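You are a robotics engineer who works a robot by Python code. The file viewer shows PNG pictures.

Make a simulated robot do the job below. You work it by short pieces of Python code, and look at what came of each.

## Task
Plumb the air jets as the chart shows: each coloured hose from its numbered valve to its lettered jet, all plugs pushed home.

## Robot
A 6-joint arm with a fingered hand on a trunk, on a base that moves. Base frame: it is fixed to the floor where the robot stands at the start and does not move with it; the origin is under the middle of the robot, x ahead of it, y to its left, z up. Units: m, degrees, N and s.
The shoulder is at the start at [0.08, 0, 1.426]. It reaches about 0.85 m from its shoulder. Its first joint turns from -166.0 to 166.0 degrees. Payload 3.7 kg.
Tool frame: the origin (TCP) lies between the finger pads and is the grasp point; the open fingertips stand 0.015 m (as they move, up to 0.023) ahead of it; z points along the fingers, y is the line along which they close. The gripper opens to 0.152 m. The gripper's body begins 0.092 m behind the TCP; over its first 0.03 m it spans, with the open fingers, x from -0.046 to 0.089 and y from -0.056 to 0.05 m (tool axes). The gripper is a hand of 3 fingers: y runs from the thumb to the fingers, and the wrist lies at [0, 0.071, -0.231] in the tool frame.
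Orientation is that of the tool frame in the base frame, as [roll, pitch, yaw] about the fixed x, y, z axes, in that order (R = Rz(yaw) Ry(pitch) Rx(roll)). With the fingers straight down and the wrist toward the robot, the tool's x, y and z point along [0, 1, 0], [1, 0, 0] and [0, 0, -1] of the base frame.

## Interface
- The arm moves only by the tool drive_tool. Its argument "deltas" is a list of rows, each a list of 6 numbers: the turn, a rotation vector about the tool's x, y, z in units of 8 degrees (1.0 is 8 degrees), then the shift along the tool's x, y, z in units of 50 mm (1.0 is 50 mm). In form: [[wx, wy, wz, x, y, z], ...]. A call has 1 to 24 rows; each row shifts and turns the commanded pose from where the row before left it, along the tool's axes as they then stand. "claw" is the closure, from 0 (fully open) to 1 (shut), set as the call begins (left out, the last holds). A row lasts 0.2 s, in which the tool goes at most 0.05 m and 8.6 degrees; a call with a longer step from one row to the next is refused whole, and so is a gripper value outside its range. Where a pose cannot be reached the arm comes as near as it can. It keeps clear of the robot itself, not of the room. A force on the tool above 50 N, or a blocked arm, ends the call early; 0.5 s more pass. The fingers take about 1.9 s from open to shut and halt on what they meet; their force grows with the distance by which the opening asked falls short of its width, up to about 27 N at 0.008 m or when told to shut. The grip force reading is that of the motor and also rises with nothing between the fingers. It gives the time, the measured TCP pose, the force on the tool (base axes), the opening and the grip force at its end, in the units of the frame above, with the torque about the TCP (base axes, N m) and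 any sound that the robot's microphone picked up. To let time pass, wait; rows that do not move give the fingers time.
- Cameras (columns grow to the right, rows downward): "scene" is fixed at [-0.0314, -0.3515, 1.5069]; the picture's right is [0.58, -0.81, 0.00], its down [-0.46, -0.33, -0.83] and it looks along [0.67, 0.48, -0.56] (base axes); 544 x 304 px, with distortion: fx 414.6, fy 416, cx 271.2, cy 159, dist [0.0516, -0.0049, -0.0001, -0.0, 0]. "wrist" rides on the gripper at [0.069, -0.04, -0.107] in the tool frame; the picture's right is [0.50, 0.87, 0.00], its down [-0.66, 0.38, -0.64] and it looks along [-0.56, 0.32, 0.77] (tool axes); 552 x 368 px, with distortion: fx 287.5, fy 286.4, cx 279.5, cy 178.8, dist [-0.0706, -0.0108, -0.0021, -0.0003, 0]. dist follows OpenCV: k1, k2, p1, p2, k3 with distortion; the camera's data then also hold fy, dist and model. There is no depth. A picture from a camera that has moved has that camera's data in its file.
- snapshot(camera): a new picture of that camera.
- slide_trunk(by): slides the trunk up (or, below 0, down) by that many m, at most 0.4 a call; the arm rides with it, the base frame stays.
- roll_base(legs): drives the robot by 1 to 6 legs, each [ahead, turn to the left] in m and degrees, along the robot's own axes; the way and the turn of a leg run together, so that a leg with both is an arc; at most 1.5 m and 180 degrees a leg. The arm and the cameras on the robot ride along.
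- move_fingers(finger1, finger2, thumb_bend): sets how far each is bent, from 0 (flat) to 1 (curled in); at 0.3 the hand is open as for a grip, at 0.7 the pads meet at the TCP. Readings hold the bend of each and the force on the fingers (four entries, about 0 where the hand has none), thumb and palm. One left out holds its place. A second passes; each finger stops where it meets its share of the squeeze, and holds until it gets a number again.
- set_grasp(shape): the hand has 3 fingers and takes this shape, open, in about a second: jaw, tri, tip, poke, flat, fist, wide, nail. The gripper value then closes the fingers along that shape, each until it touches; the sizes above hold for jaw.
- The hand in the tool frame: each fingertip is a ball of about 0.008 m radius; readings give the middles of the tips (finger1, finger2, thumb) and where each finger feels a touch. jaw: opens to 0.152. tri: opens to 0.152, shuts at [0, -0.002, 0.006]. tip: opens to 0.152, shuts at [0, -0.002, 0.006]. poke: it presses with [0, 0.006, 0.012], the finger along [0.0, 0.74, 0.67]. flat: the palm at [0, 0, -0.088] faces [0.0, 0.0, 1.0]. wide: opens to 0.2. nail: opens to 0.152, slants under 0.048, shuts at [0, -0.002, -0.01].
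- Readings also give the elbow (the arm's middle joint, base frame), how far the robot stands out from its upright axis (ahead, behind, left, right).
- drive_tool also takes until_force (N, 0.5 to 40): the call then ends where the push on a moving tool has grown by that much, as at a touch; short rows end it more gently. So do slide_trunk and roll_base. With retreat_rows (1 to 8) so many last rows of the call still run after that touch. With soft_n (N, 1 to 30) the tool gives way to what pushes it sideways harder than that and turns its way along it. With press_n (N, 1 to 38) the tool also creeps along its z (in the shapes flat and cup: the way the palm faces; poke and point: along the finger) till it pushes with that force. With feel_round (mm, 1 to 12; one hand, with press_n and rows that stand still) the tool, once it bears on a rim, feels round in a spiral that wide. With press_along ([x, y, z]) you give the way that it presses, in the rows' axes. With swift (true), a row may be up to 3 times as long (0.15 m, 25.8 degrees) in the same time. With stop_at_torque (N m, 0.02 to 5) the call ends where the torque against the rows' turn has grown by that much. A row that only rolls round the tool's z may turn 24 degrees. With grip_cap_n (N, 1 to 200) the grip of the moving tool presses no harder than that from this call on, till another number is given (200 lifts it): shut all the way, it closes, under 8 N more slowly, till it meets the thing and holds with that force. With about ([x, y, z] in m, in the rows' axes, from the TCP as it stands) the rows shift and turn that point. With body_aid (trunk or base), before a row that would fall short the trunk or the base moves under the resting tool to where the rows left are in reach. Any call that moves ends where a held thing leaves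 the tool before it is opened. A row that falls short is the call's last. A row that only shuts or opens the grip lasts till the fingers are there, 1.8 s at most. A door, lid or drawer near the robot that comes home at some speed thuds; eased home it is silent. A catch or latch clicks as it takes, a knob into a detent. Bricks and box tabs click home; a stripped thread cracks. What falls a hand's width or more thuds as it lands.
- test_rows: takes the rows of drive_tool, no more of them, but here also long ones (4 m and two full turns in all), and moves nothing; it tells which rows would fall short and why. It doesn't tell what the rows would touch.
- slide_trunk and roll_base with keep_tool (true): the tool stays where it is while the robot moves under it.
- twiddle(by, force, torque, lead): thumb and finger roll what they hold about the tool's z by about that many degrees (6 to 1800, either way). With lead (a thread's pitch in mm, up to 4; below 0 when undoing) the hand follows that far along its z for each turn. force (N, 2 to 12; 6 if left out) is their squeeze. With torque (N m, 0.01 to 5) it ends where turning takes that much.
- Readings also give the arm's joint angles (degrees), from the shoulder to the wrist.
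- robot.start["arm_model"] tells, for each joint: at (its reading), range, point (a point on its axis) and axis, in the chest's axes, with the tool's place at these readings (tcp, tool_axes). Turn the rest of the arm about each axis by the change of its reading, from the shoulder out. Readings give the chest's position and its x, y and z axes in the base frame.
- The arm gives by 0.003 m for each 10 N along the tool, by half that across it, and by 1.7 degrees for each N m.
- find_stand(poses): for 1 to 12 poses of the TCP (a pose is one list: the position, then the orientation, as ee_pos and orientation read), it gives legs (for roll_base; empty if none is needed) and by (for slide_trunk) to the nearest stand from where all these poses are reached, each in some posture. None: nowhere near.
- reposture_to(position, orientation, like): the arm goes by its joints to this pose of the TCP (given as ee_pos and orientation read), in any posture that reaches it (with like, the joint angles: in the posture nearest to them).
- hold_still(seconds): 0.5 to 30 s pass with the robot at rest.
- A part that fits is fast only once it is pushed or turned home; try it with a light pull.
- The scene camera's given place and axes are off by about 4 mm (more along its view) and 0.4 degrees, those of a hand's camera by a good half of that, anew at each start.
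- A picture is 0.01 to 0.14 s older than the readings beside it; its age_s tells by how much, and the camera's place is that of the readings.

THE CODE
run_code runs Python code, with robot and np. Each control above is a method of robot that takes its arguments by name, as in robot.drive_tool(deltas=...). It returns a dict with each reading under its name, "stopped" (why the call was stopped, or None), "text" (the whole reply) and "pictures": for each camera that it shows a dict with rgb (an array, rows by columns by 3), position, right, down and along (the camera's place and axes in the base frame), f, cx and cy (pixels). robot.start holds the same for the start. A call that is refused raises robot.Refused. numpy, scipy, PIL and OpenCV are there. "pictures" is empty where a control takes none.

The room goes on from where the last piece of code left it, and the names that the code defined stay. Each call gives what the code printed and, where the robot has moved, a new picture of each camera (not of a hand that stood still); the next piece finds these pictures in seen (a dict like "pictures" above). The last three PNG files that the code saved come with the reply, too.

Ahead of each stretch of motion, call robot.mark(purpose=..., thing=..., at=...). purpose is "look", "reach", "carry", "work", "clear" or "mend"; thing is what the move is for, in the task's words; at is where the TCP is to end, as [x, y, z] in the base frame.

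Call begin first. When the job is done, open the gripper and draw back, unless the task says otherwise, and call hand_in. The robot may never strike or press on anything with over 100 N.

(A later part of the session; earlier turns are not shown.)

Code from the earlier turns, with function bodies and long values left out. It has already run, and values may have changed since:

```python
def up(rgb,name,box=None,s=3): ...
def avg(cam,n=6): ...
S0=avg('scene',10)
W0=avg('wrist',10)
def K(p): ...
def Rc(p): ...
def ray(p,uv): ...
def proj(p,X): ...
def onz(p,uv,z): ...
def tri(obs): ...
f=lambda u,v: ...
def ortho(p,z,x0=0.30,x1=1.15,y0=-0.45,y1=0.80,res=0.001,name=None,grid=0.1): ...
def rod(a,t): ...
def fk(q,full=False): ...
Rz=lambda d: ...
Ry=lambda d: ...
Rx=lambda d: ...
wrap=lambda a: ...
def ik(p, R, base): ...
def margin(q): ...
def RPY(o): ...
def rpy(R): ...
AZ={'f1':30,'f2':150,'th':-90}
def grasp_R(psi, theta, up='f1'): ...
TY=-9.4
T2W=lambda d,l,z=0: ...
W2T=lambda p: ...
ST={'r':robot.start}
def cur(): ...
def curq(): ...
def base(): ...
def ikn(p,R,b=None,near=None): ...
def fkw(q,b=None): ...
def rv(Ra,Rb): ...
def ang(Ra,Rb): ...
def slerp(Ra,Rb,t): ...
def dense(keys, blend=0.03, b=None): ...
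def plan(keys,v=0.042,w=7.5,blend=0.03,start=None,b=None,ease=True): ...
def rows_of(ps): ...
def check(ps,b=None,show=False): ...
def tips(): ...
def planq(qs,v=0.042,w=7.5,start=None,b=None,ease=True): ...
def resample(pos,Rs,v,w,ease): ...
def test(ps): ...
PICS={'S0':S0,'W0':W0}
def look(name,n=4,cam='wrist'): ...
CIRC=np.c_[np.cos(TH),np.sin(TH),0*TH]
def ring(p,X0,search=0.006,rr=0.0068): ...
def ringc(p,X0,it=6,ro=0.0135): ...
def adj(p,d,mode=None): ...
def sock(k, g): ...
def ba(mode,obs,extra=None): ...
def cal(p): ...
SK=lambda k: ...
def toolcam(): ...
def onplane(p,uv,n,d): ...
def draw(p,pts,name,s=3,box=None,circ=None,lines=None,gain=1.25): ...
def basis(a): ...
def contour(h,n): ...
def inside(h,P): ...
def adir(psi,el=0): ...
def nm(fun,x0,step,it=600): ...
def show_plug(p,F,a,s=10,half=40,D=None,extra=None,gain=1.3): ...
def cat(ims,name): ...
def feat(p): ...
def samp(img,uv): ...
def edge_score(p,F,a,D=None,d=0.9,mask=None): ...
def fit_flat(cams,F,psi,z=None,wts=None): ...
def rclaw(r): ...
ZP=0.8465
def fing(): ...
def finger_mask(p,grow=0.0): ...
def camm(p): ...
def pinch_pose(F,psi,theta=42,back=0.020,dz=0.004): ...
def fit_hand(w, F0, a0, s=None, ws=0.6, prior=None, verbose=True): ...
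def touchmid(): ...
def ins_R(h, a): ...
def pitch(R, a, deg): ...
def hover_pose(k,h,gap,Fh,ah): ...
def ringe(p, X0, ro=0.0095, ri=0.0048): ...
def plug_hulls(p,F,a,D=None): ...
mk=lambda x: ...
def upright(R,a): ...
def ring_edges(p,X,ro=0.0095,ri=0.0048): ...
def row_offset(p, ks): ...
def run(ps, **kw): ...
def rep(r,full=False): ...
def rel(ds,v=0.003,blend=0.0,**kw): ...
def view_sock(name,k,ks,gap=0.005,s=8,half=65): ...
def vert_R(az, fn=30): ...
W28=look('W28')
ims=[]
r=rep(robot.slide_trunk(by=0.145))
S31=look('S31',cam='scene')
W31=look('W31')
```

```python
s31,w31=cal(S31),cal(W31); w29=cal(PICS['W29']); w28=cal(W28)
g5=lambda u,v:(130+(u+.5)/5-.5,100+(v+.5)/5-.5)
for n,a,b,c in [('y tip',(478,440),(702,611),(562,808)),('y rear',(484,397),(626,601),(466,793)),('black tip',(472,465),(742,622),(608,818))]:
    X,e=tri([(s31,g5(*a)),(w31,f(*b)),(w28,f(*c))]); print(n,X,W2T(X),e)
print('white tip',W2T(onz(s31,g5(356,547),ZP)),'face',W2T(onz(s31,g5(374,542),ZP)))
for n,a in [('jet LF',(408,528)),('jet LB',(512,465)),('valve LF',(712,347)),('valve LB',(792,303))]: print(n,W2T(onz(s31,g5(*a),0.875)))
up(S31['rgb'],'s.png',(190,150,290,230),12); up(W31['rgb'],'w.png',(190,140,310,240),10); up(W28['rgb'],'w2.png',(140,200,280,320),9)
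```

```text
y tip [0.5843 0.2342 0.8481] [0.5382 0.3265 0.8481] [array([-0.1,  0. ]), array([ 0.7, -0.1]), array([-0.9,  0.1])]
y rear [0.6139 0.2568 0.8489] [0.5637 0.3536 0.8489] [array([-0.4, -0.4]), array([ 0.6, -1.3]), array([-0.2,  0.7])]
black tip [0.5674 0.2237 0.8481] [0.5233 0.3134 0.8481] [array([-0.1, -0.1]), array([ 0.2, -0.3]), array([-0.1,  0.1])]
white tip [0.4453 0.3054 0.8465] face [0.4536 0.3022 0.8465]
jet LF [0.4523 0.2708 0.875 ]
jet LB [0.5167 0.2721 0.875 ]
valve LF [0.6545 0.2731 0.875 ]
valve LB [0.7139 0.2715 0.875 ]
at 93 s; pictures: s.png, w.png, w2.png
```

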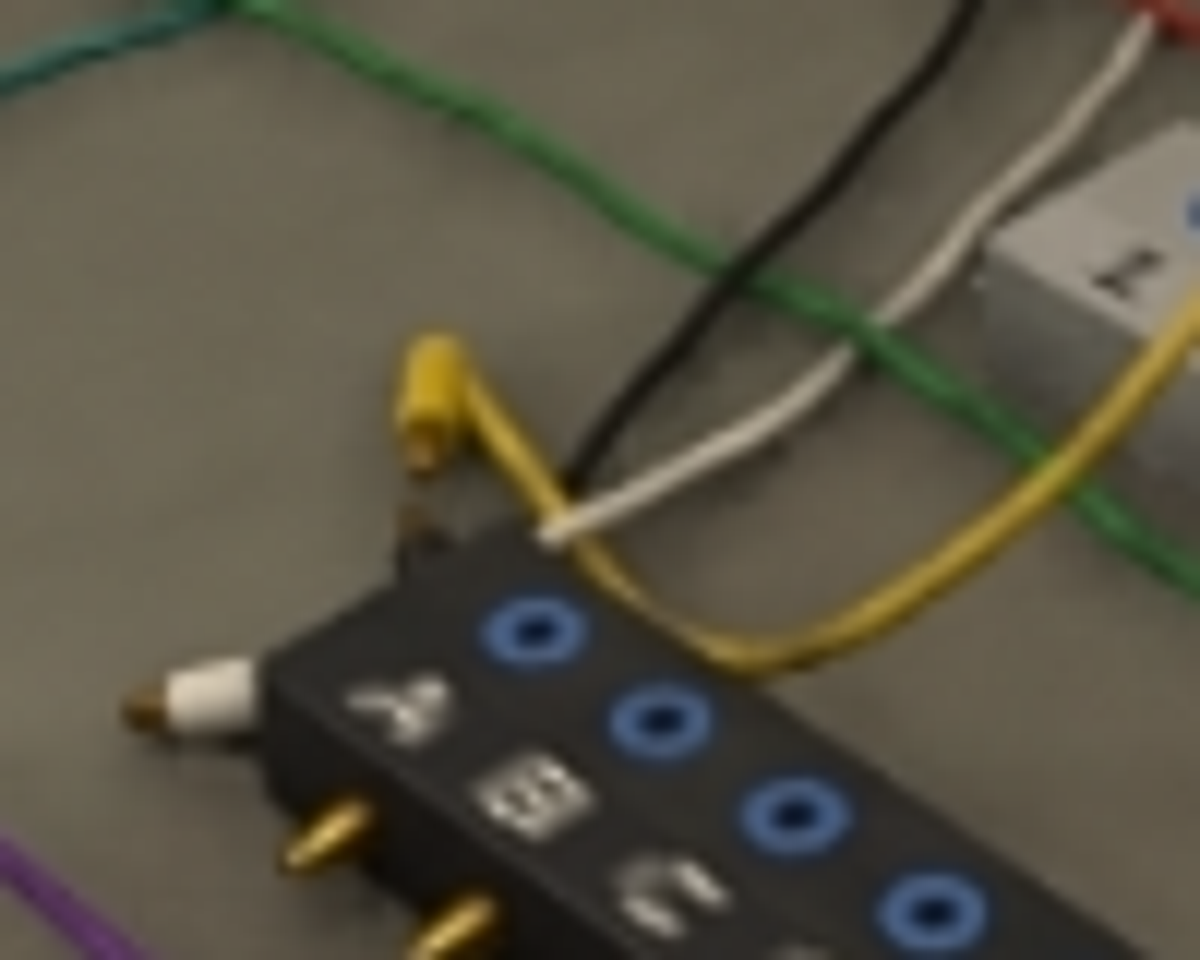

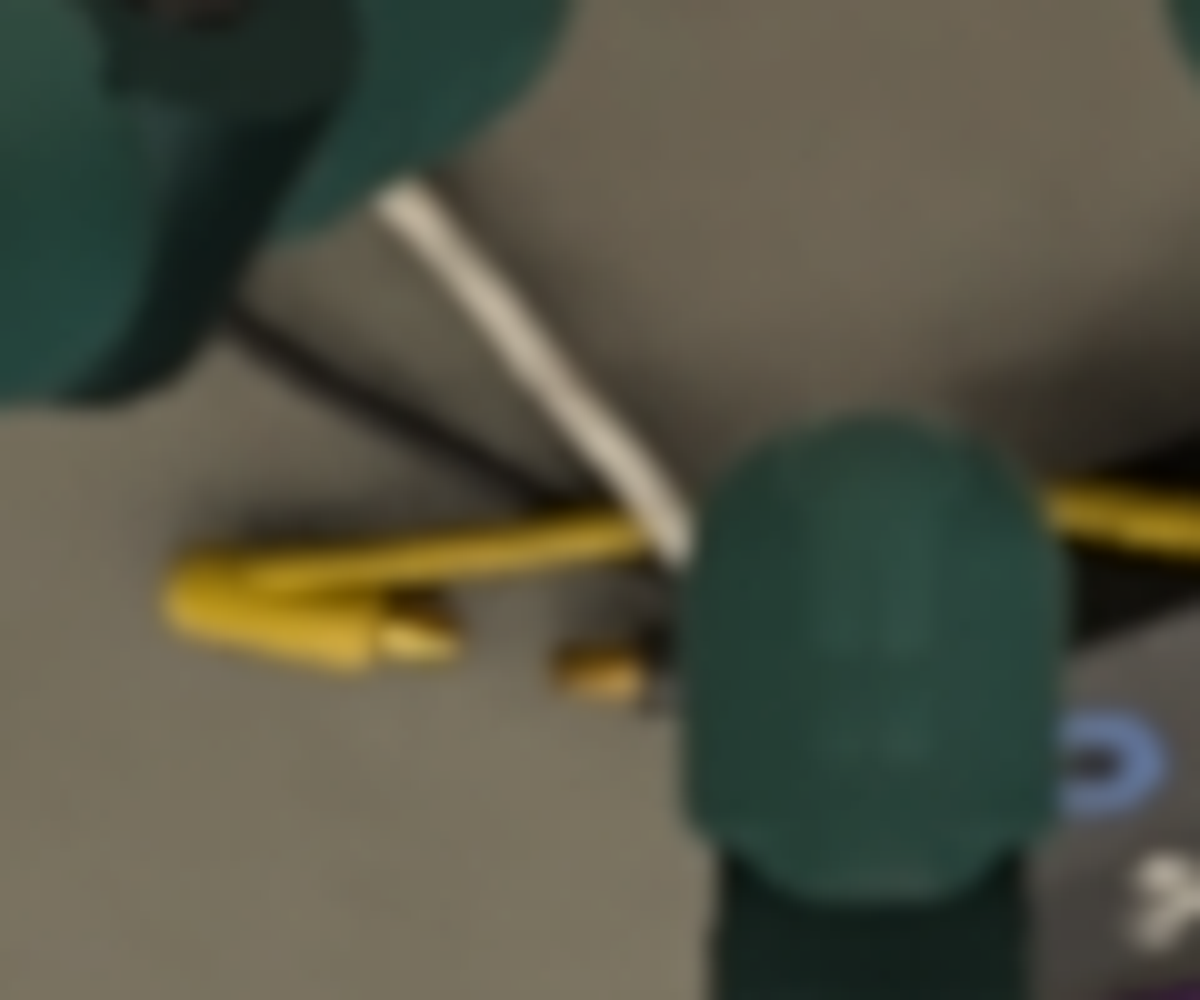

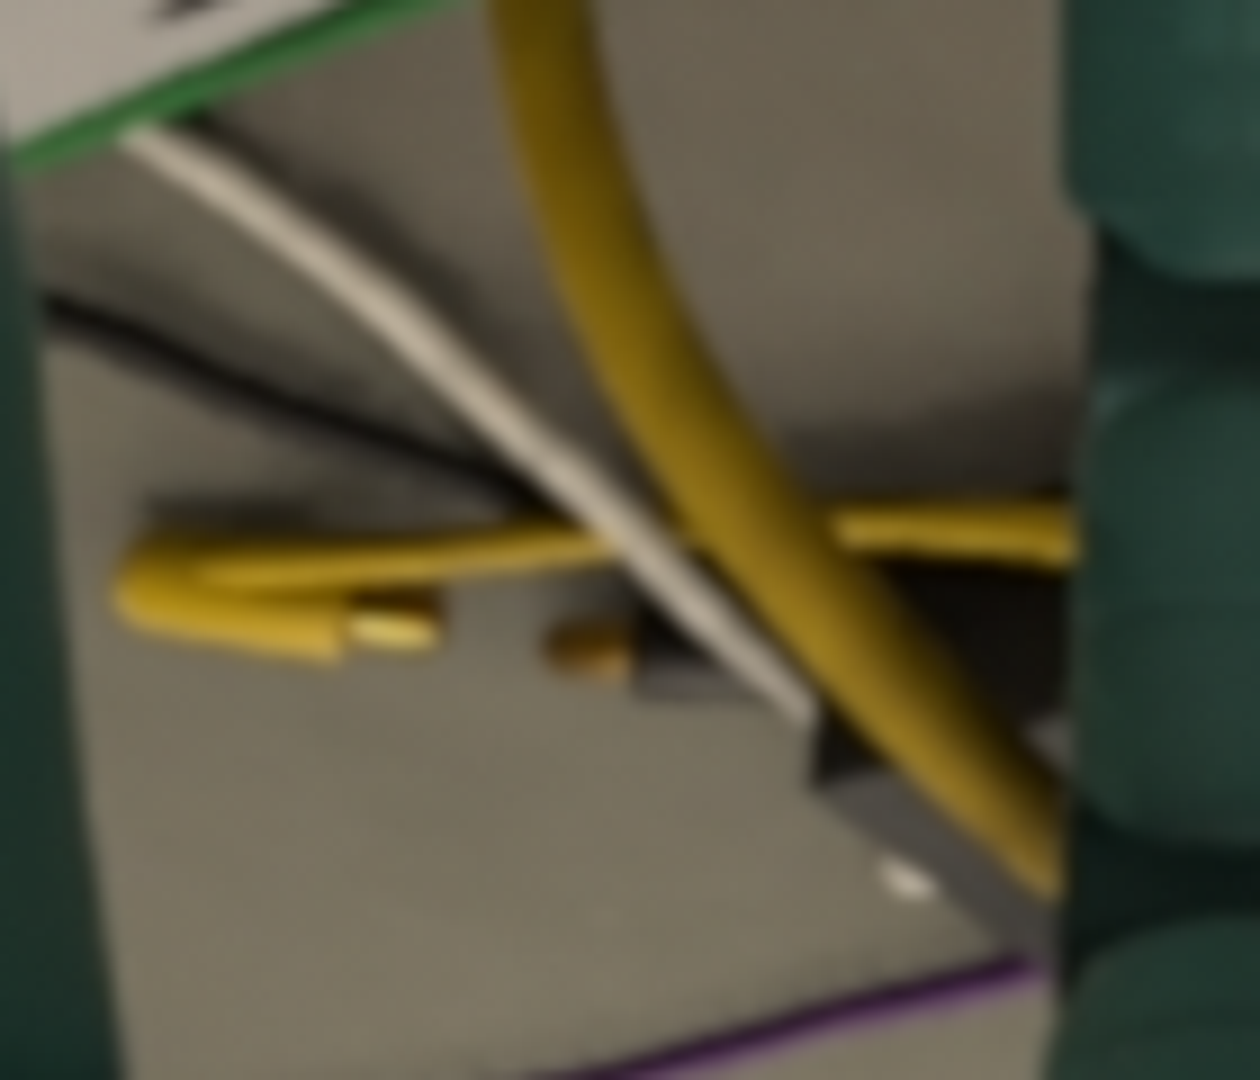

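```python
for a in [(680,850),(480,910),(600,990)]: print('blue thing, if on the floor',onz(w31,f(*a),0.0),'if at 0.6',onz(w31,f(*a),0.6))
ortho(cal(W0),0.0,x0=-0.5,x1=0.9,y0=-0.6,y1=0.9,res=0.002,name='o.png',grid=0.2)
ortho(cal(S0),0.0,x0=-0.5,x1=1.6,y0=-0.3,y1=1.6,res=0.003,name='o2.png',grid=0.2)
```

```text
blue thing, if on the floor [-0.5446  1.5289  0.    ] if at 0.6 [0.1453 0.7314 0.6   ]
blue thing, if on the floor [-0.4502  2.2367  0.    ] if at 0.6 [0.1905 1.0701 0.6   ]
blue thing, if on the floor [-1.0223  2.367   0.    ] if at 0.6 [-0.0833  1.1324  0.6   ]
at 93 s; pictures: o.png, o2.png
```

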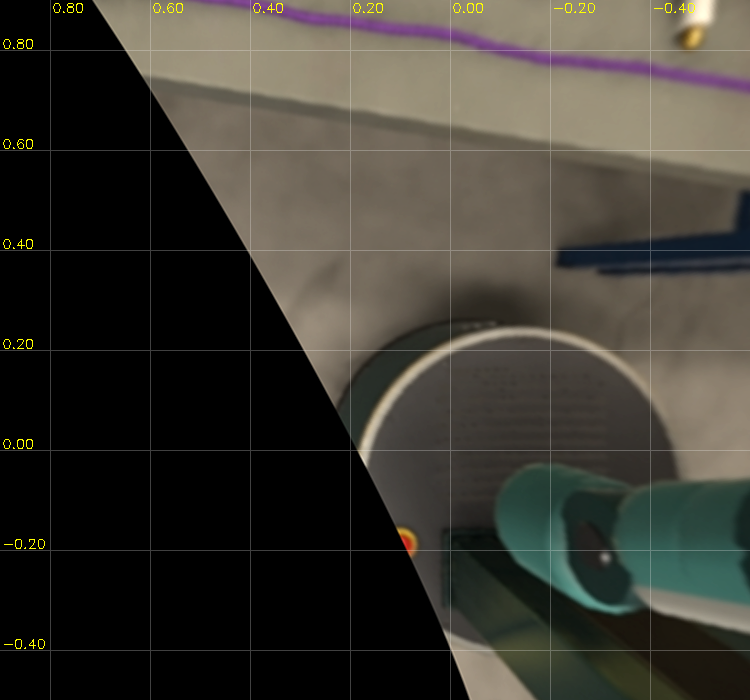

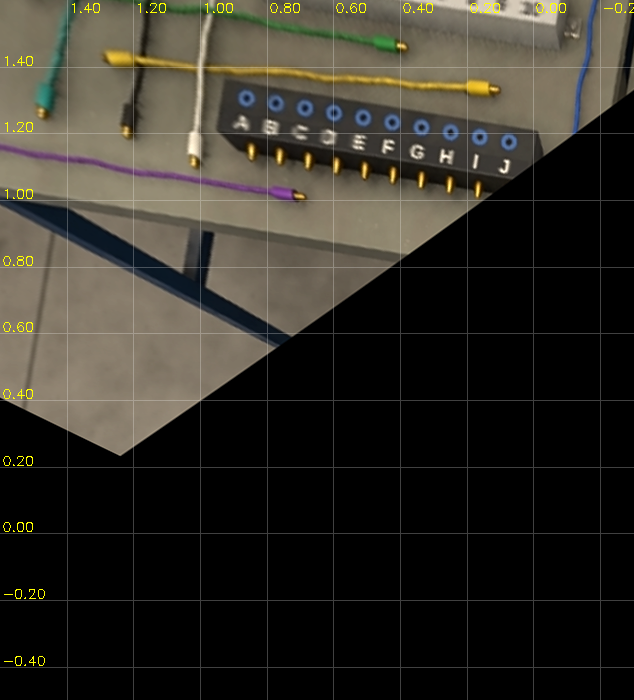

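```python
robot.mark(purpose='reach',thing='yellow hose, free plug',at=[0.585,0.225,0.90])
r=rep(robot.roll_base(legs=[[0.0,36.0],[0.28,0.0]],keep_tool=True),True); ST['cmd']=cur(); print(base(),W2T(list(base()[:2])+[0]))
W32=look('W32'); c=camm(W32); print(row_offset(c,[1,2,4,5]))
```

```text
time_s: 97.5
ee_pos: [0.7157, 0.0428, 1.0428]
orientation: [-179.1, -0.1, -68.0]
force: [-0.4, -0.2, 0.7]
wrist_torque: [-0.03, -0.05, 0.01]
grip_width: 0.0336
finger_force: 0.0
shape: jaw
bend: [0.61, 0.61, 0.61]
finger forces: [0.1, 0.0, 0.0, 0.0, 0.0, 0.0]
fingertips: [[0.0216, 0.0119, 0.006], [-0.0221, 0.0128, 0.0072], [0.0002, -0.0244, 0.0059]]
joint angles: [23.6, 61.5, 0.0, 20.6, 21.3, -45.5, 146.4]
elbow: [0.3919, 0.0199, 1.3429]
trunk travel left (down, up): [-0.835, 0.005]
robot x, y, heading: [-0.0009, -0.0019, 22.1]
stands out: [0.747, 0.268, 0.304, 0.325]
chest position: [0.0005, -0.0003, 1.4736]
chest axes: [[0.9263, 0.3769, -0.0001], [-0.3769, 0.9263, 0.0001], [0.0001, 0.0, 1.0]]
cut short: leg 1
(0.0005, -0.0003, np.float64(22.140798933472563), 1.4736) [ 0.0005 -0.0002  0.    ]
(array([ 0.    ,  0.0019, -0.001 ]), np.float64(1.9364546665790838))
at 98 s; pictures: scene, wrist
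```

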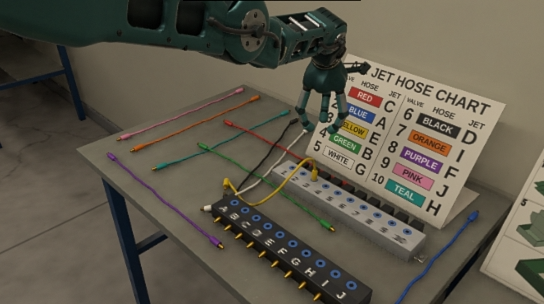

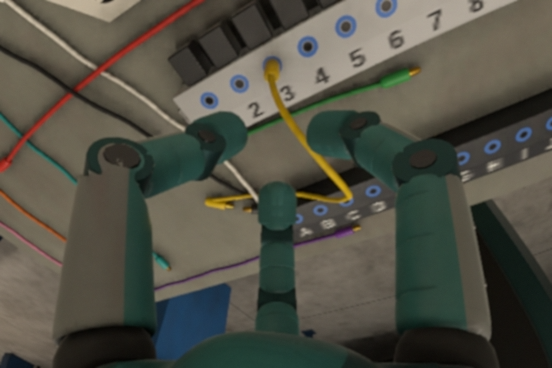

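```python
AZ['f1']=30
def lean_R(h,theta):
    # hand leans by theta toward table azimuth h, finger1 lowest (also the plugging pose)
    hh=adir(h+TY);D=np.array([0,0,-1.]);t=np.radians(theta)
    z=np.cos(t)*D-np.sin(t)*hh; u=np.sin(t)*D+np.cos(t)*hh
    return np.array([u,np.cross(z,u),z]).T@Rz(-30)
def go(keys,v=0.042,w=7.5,blend=0.03,do=True,force=False,**kw):
    ps=plan(keys,v=v,w=w,blend=blend,start=ST['cmd']); c=check(ps); t=test(ps).split('\n')[0]; print(c,'|',t)
    if do and (t.startswith('every') or force): return run(ps,**kw)
    if do: raise RuntimeError('not reachable')
    return ps
Rs_=lean_R(-70,28); bn=(0.226,0.165,36,1.4736)
for h in (-40,-55,-70,-85): print(h,ikn(T2W(0.54,0.31,0.87),lean_R(h,28),bn),ikn(T2W(0.53,0.30,1.02),lean_R(h,28)))
print(ikn(T2W(0.565,0.365,0.86),grasp_R(105+TY,40),bn))
r=go([(T2W(0.53,0.30,1.02),Rs_)],claw=0.72)
r=rep(robot.roll_base(legs=[[0.0,14.0],[0.28,0.0]],keep_tool=True)); ST['cmd']=cur(); print(base(),W2T(list(base()[:2])+[0]),curq())
W33=look('W33'); S33=look('S33',cam='scene'); up(W33['rgb'],'w.png')
```

```text
-40 [  58.5691   14.3242   62.3139   53.3323 -101.1238   95.0849] [ 18.5612  53.3941  24.0389  59.4739 -80.2251 109.7493]
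-55 [ 62.2072   7.844   71.3971  56.8062 -93.4855 103.6373] [ 19.0221  38.5158  54.4703  56.2874 -76.0929 131.0309]
-70 [ 64.9283   1.1935  79.6783  58.7694 -84.1041 111.4515] [ 18.2797  29.8149  70.436   49.4819 -67.9158 147.0023]
-85 [ 66.2218  -5.5111  86.968   59.3507 -72.7705 119.0565] [ 16.0777  23.0894  81.8453  38.0734 -59.5873 164.1018]
[  48.8082   30.7733   28.7419   10.85   -100.5848  -65.8456]
rows 7 margin 23 maxstep 17 minJ6 44 end [ 18.  30.  70.  49. -68. 147.] | every row is in reach
t 99.7 pos [0.5721, 0.2106, 1.0183] ori [-165.0, 23.8, -46.4] F [-0.7, -0.4, -0.2] ff [0.1, 0.1, 0.0, 0.0] chz 1.4736 stop  []
t 108.0 pos [0.5742, 0.2126, 1.0179] ori [-164.7, 23.9, -45.9] F [0.3, -0.3, -0.4] ff [0.0, 0.0, 0.0, 0.0] chz 1.4742 stop  []
(0.2283, 0.168, np.float64(36.414942321362176), 1.4742) [0.1978 0.203  0.    ] [  67.9    0.1  113.2   61.1 -102.9  137.9]
at 108 s; pictures: scene, wrist, w.png
```

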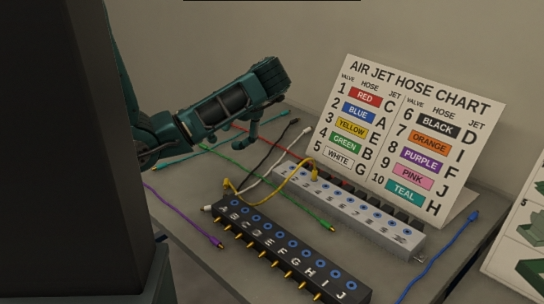

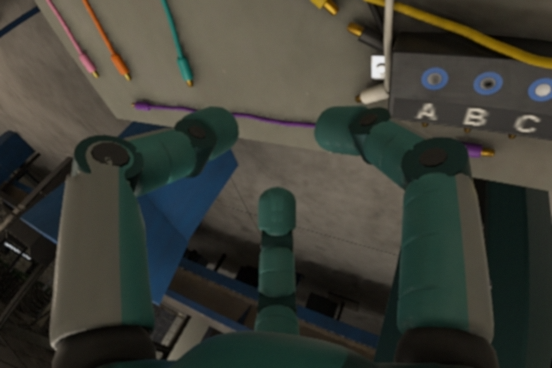

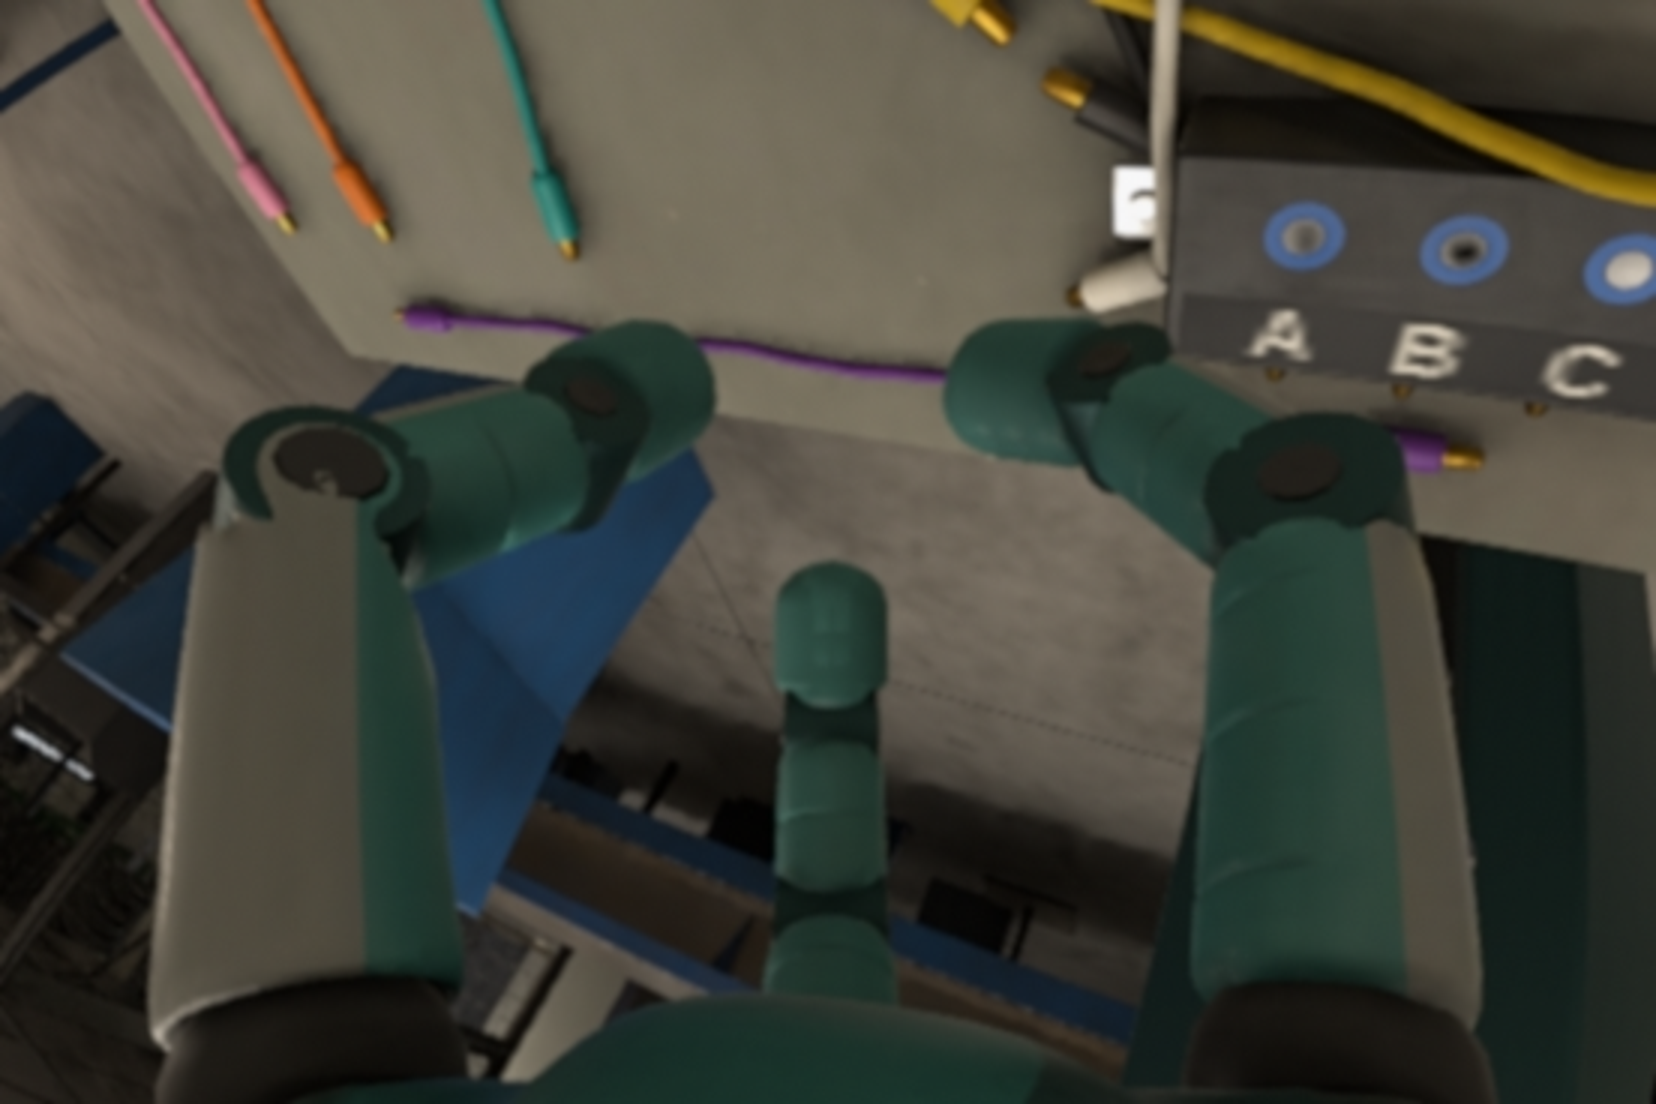

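```python
c=camm(W33); x,v=row_offset(c,['A','B','C']); print(x*1e3,v)
for n,a,z in [('y tip',(1005,36),ZP),('y face',(975,8),ZP),('hose',(1100,2),0.852),('hose2',(1190,18),0.856),('black tip',(1047,82),ZP),('black rear',(1150,135),ZP),('teal tip',(573,256),ZP),('teal rear',(543,172),ZP),('white tip',(1068,297),ZP),('white rear',(1165,272),ZP)]: print(n,W2T(onz(c,f(*a),z)))
def f1tip(r): return np.array([r*0.866,r*0.5,0.006])
st=T2W(0.541,0.314,0.8395+0.0135); pst=st-Rs_@f1tip(0.0296)
r=go([(pst+[0,0,0.045],Rs_)],v=0.035)
W34=look('W34'); c=camm(W34); x,v=row_offset(c,['A']); print(x*1e3,v)
draw(c,[st,tips()[1][0]],'w.png',lines=[[st,tips()[1][0]]])
```

```text
[0.2678 1.5229 0.754 ] 1.3375365834974218
y tip [0.5353 0.3276 0.8465]
y face [0.5431 0.3356 0.8465]
hose [0.5454 0.2999 0.852 ]
hose2 [0.5425 0.2768 0.856 ]
black tip [0.5223 0.3162 0.8465]
black rear [0.5073 0.287  0.8465]
teal tip [0.4499 0.5335 0.8465]
teal rear [0.4906 0.5276 0.8465]
white tip [0.4493 0.3114 0.8465]
white rear [0.4624 0.2801 0.8465]
rows 5 margin 14 maxstep 5 minJ6 87 end [ 62.  -3.  95.  58. -87. 123.] | every row is in reach
t 109.7 pos [0.5798, 0.2441, 0.9182] ori [-165.1, 24.1, -46.0] F [1.3, 0.3, 0.9] ff [0.1, 0.0, 0.0, 0.0] chz 1.4742 stop  []
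[2.4145 1.3252 2.5574] 0.2944407333183733
at 110 s; pictures: scene, wrist, w.png
```

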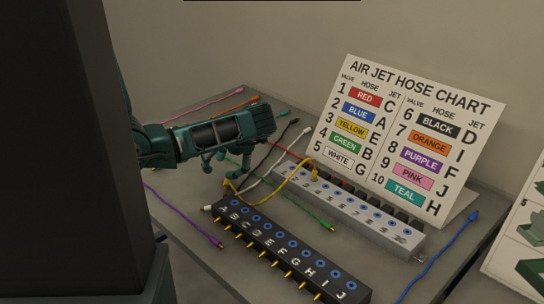

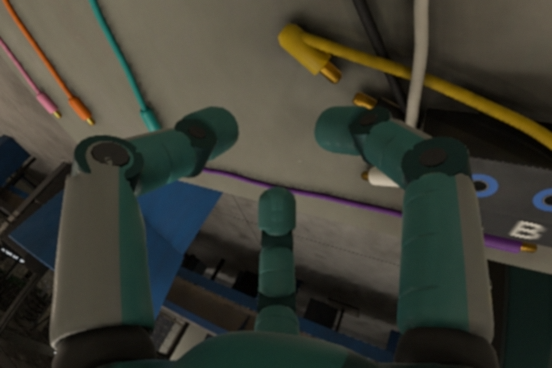

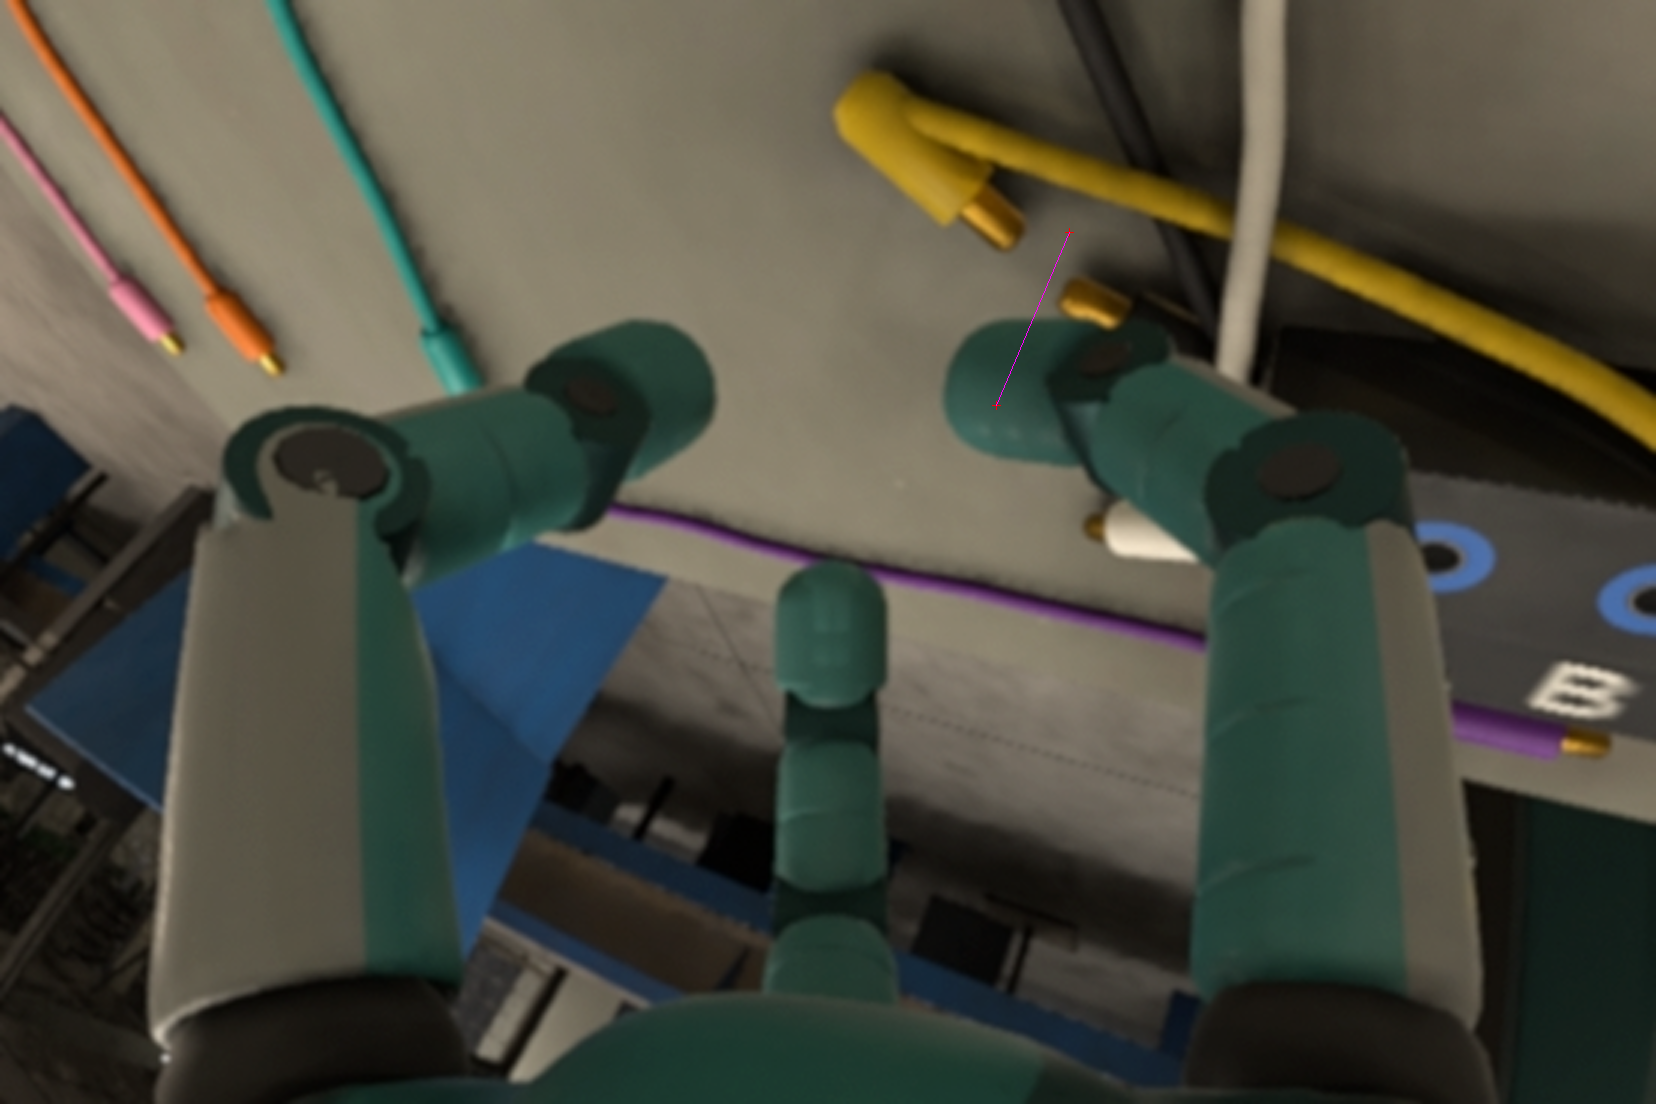

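```python
Fy2,psy2,sc=fit_flat([c],T2W(0.5431,0.3356,ZP),-134+TY); A=W2T(Fy2-adir(psy2)*0.026); print(W2T(Fy2),psy2-TY,A)
Rs_=lean_R(-70,16); off=Rs_@f1tip(0.0502); zf=0.8395+0.0135
az0=psy2-TY+15
arc=[(az0,0.0395),(az0-12,0.037),(az0-30,0.035),(az0-50,0.034),(az0-70,0.034),(az0-90,0.034),(az0-108,0.034),(az0-122,0.034)]
pts=[T2W(A[0]+r_*np.cos(np.radians(a)),A[1]+r_*np.sin(np.radians(a)),zf)-off for a,r_ in arc]
robot.mark(purpose='mend',thing='unfold the yellow plug',at=list(map(float,pts[-1])))
r=go([(pts[0]+[0,0,0.022],Rs_)],v=0.012,w=3,claw=0.45); print(tips()[1][0]-(pts[0]+off))
r=go([(pts[0],Rs_)],v=0.006,until_force=3); print(W2T(tips()[1][0]))
W35=look('W35'); up(W35['rgb'],'w.png',(200,0,500,220),4)
```

```text
[0.543  0.3355 0.8465] -135.64746061592393 [0.5616 0.3536 0.8465]
rows 6 margin 30 maxstep 3 minJ6 73 end [ 48.  -8. 101.  46. -73. 127.] | every row is in reach
t 111.1 pos [0.578, 0.2718, 0.8933] ori [-171.9, 13.5, -48.5] F [0.4, 0.4, -0.4] ff [0.0, 0.1, 0.1, 0.0] chz 1.4742 stop  []
[-0.0004 -0.0011  0.0211]
rows 5 margin 42 maxstep 1 minJ6 70 end [ 48.  -8.  95.  48. -70. 123.] | every row is in reach
t 112.7 pos [0.5778, 0.2723, 0.8728] ori [-171.7, 13.7, -48.5] F [0.0, 0.1, 0.1] ff [0.1, 0.0, 0.0, 0.0] chz 1.4742 stop  []
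[0.5409 0.319  0.8533]
at 113 s; pictures: scene, wrist, w.png
```

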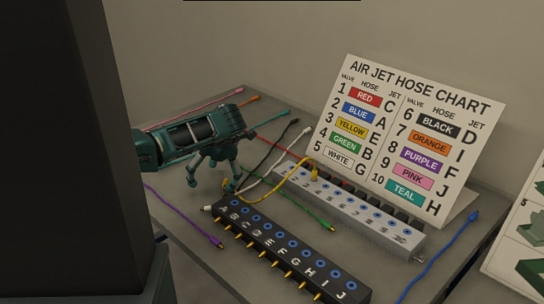

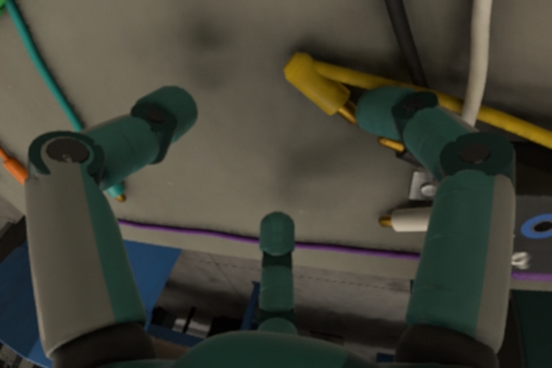

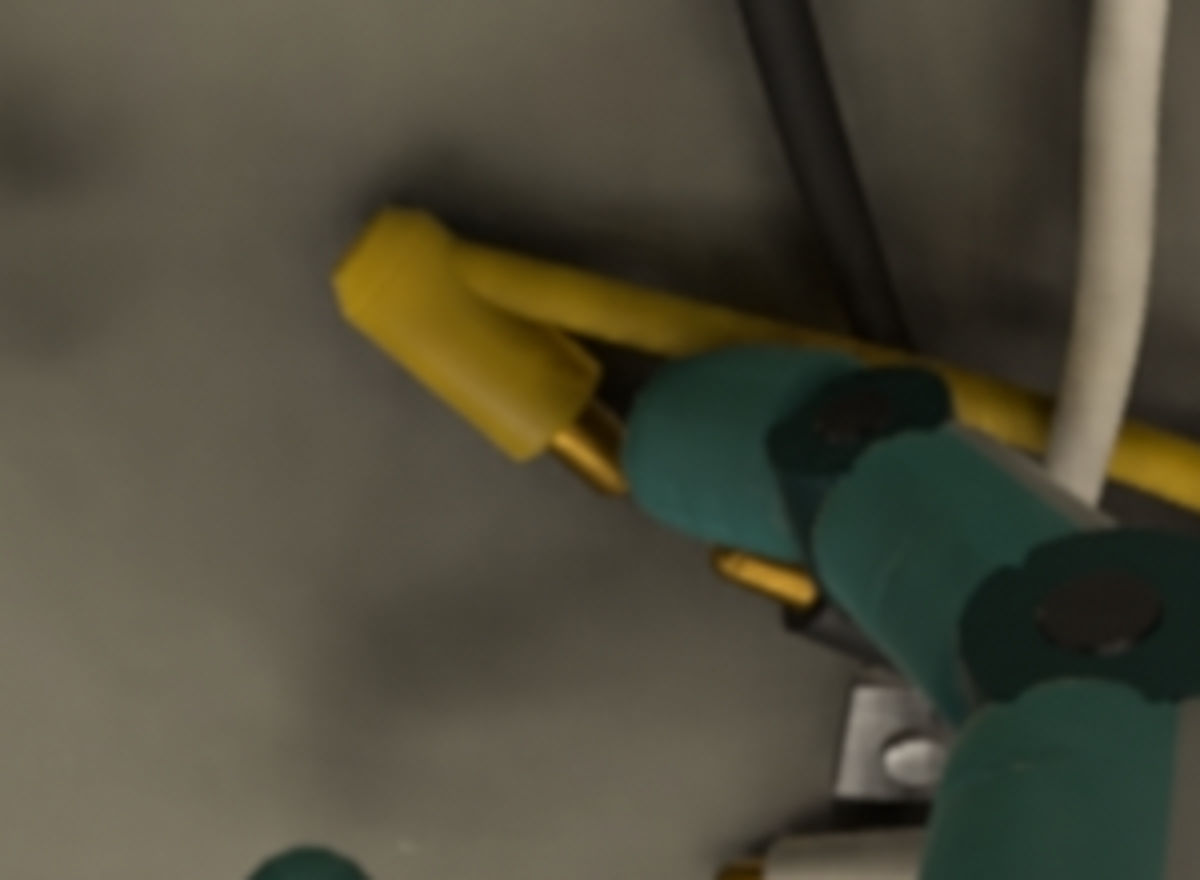

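```python
dz=np.array([0,0,-0.001])
r=go([(p+dz,Rs_) for p in pts[1:4]],v=0.007,blend=0.004)
W36=look('W36',2); up(W36['rgb'],'w0.png',(200,0,500,220),3)
```

```text
rows 6 margin 44 maxstep 2 minJ6 64 end [ 41. -10.  97.  46. -64. 128.] | every row is in reach
t 114.3 pos [0.5698, 0.3025, 0.8727] ori [-171.8, 13.6, -48.5] F [0.3, 0.4, 0.9] ff [0.2, 0.0, 0.0, 0.0] chz 1.4742 stop  []
at 114 s; pictures: scene, wrist, w0.png
```

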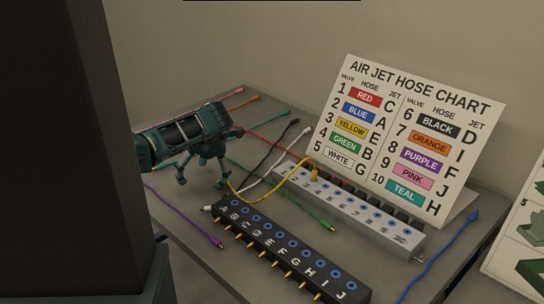

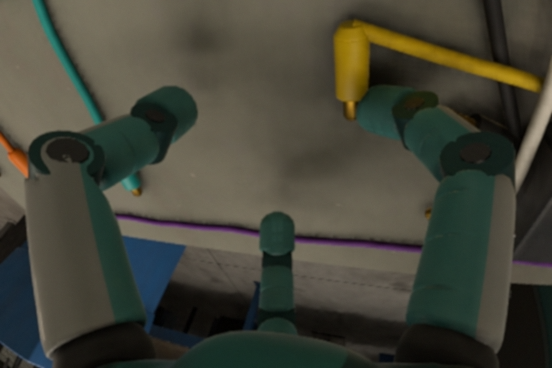

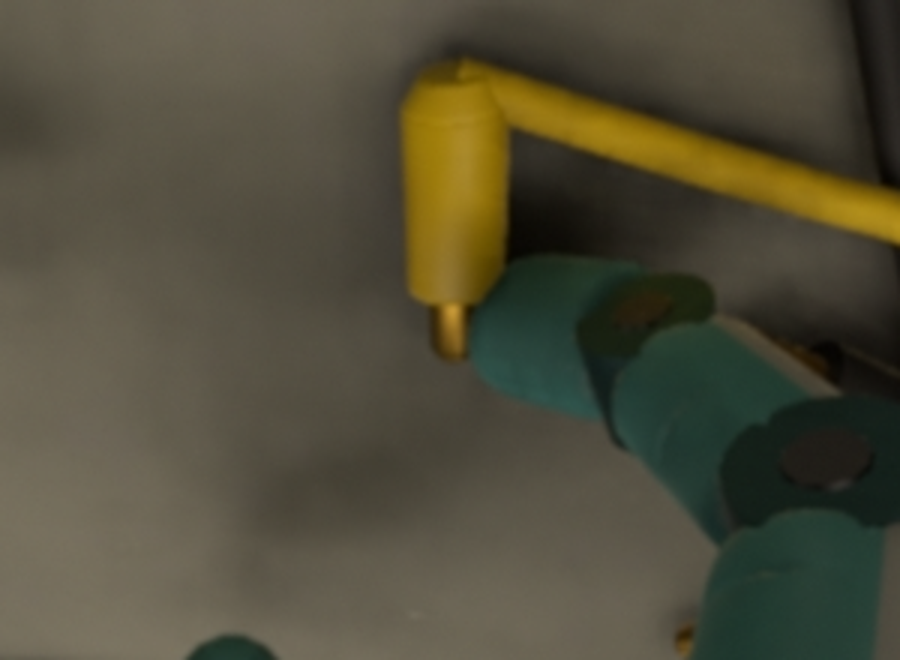

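```python
r=go([(p+dz,Rs_) for p in pts[4:]],v=0.008,blend=0.004)
W37=look('W37',2); c=camm(W37); up(W37['rgb'],'w0.png',(200,0,552,220),3)
Fy2,psy2,sc=fit_flat([c],T2W(A[0]-0.005,A[1]+0.027,ZP),100+TY); print(W2T(Fy2),psy2-TY,sc)
cat([show_plug(c,Fy2,adir(psy2),6,60)],'a.png')
```

```text
rows 7 margin 38 maxstep 2 minJ6 59 end [ 34.  -6.  93.  43. -59. 134.] | every row is in reach
t 116.0 pos [0.5931, 0.3359, 0.8714] ori [-171.8, 13.6, -48.5] F [0.9, -0.9, 0.1] ff [0.2, 0.0, 0.1, 0.0] chz 1.4742 stop  []
[0.5552 0.3766 0.8465] 118.41683155725701 1.3729876878573988
at 116 s; pictures: scene, wrist, w0.png, a.png
```

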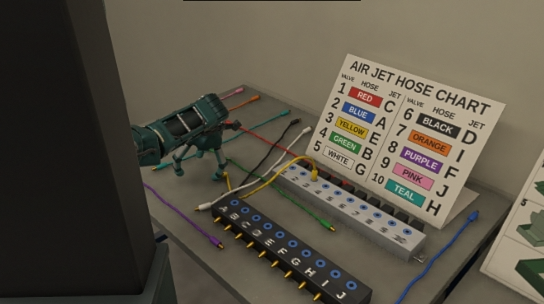

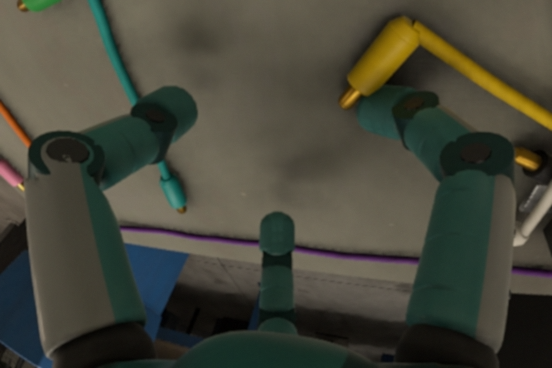

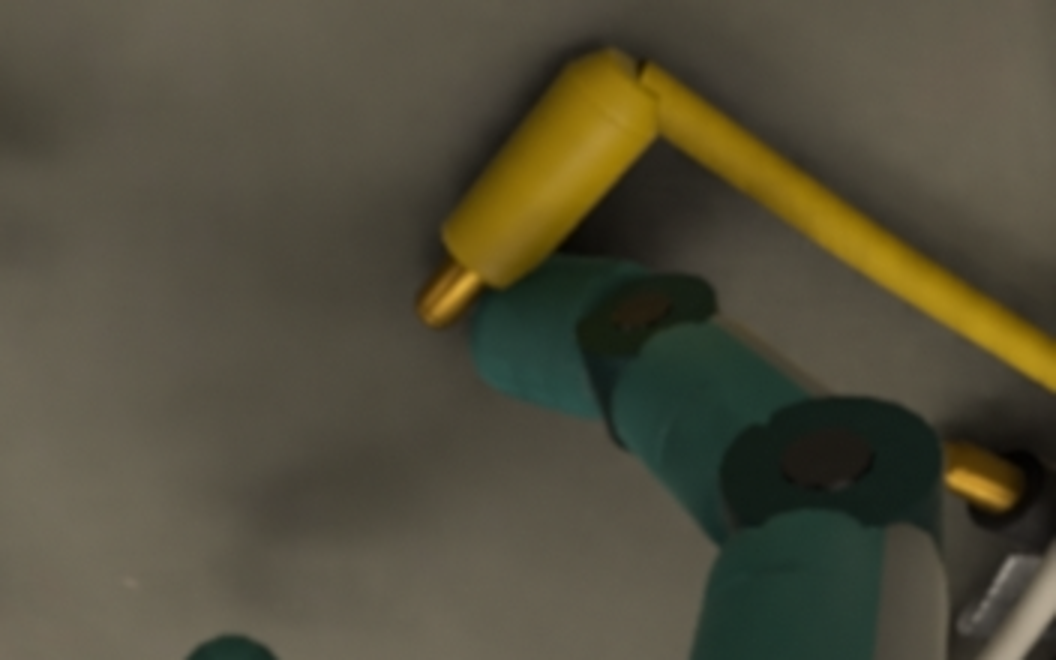

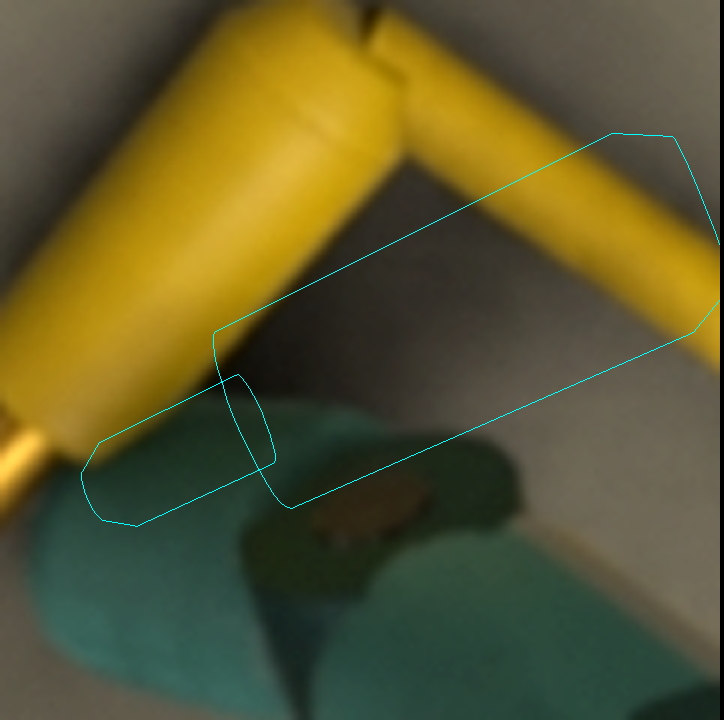

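```python
def seed_flat(c,tipuv,rearuv,z=None):
    T=onz(c,tipuv,z or ZP); Rr=onz(c,rearuv,z or ZP); a=(T-Rr)/np.linalg.norm(T-Rr); psi=np.degrees(np.arctan2(a[1],a[0]))
    F=(T+Rr)/2+a*(0.0297-0.0211); return fit_flat([c],F,psi,z)
Fy2,psy2,sc=seed_flat(c,(343,105),(408,22)); A=W2T(Fy2-adir(psy2)*0.030); print(W2T(Fy2),psy2-TY,sc,A,'hose',W2T(onz(c,(545,120),0.85)))
ft=W2T(tips()[1][0]); d=ft-A; az=np.degrees(np.arctan2(d[1],d[0])); print(az,np.hypot(d[0],d[1]))
```

```text
[0.5571 0.3912 0.8465] 143.0747450886845 2.1848275519468814 [0.5811 0.3731 0.8465] hose [0.5422 0.3142 0.85  ]
162.65375529522277 0.03720463658080592
at 116 s; pictures: none, as the robot has not moved
```

```python
pts=[T2W(A[0]+dx+r_*np.cos(np.radians(a)),A[1]+dy+r_*np.sin(np.radians(a)),zf)-off+dz for a,r_,dx,dy in [(155,0.040,0,0),(140,0.040,0.002,0.002),(125,0.040,0.004,0.004),(114,0.040,0.006,0.005)]]
r=go([(p,Rs_) for p in pts],v=0.008,blend=0.004)
W38=look('W38',2); c=camm(W38); up(W38['rgb'],'w0.png',(200,0,552,220),3)
```

```text
rows 7 margin 34 maxstep 1 minJ6 56 end [ 29.  -1.  88.  42. -56. 138.] | every row is in reach
t 118.1 pos [0.6224, 0.3611, 0.8719] ori [-171.8, 13.6, -48.5] F [0.2, 0.6, 0.1] ff [0.3, 0.0, 0.0, 0.1] chz 1.4742 stop  []
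at 118 s; pictures: scene, wrist, w0.png
```

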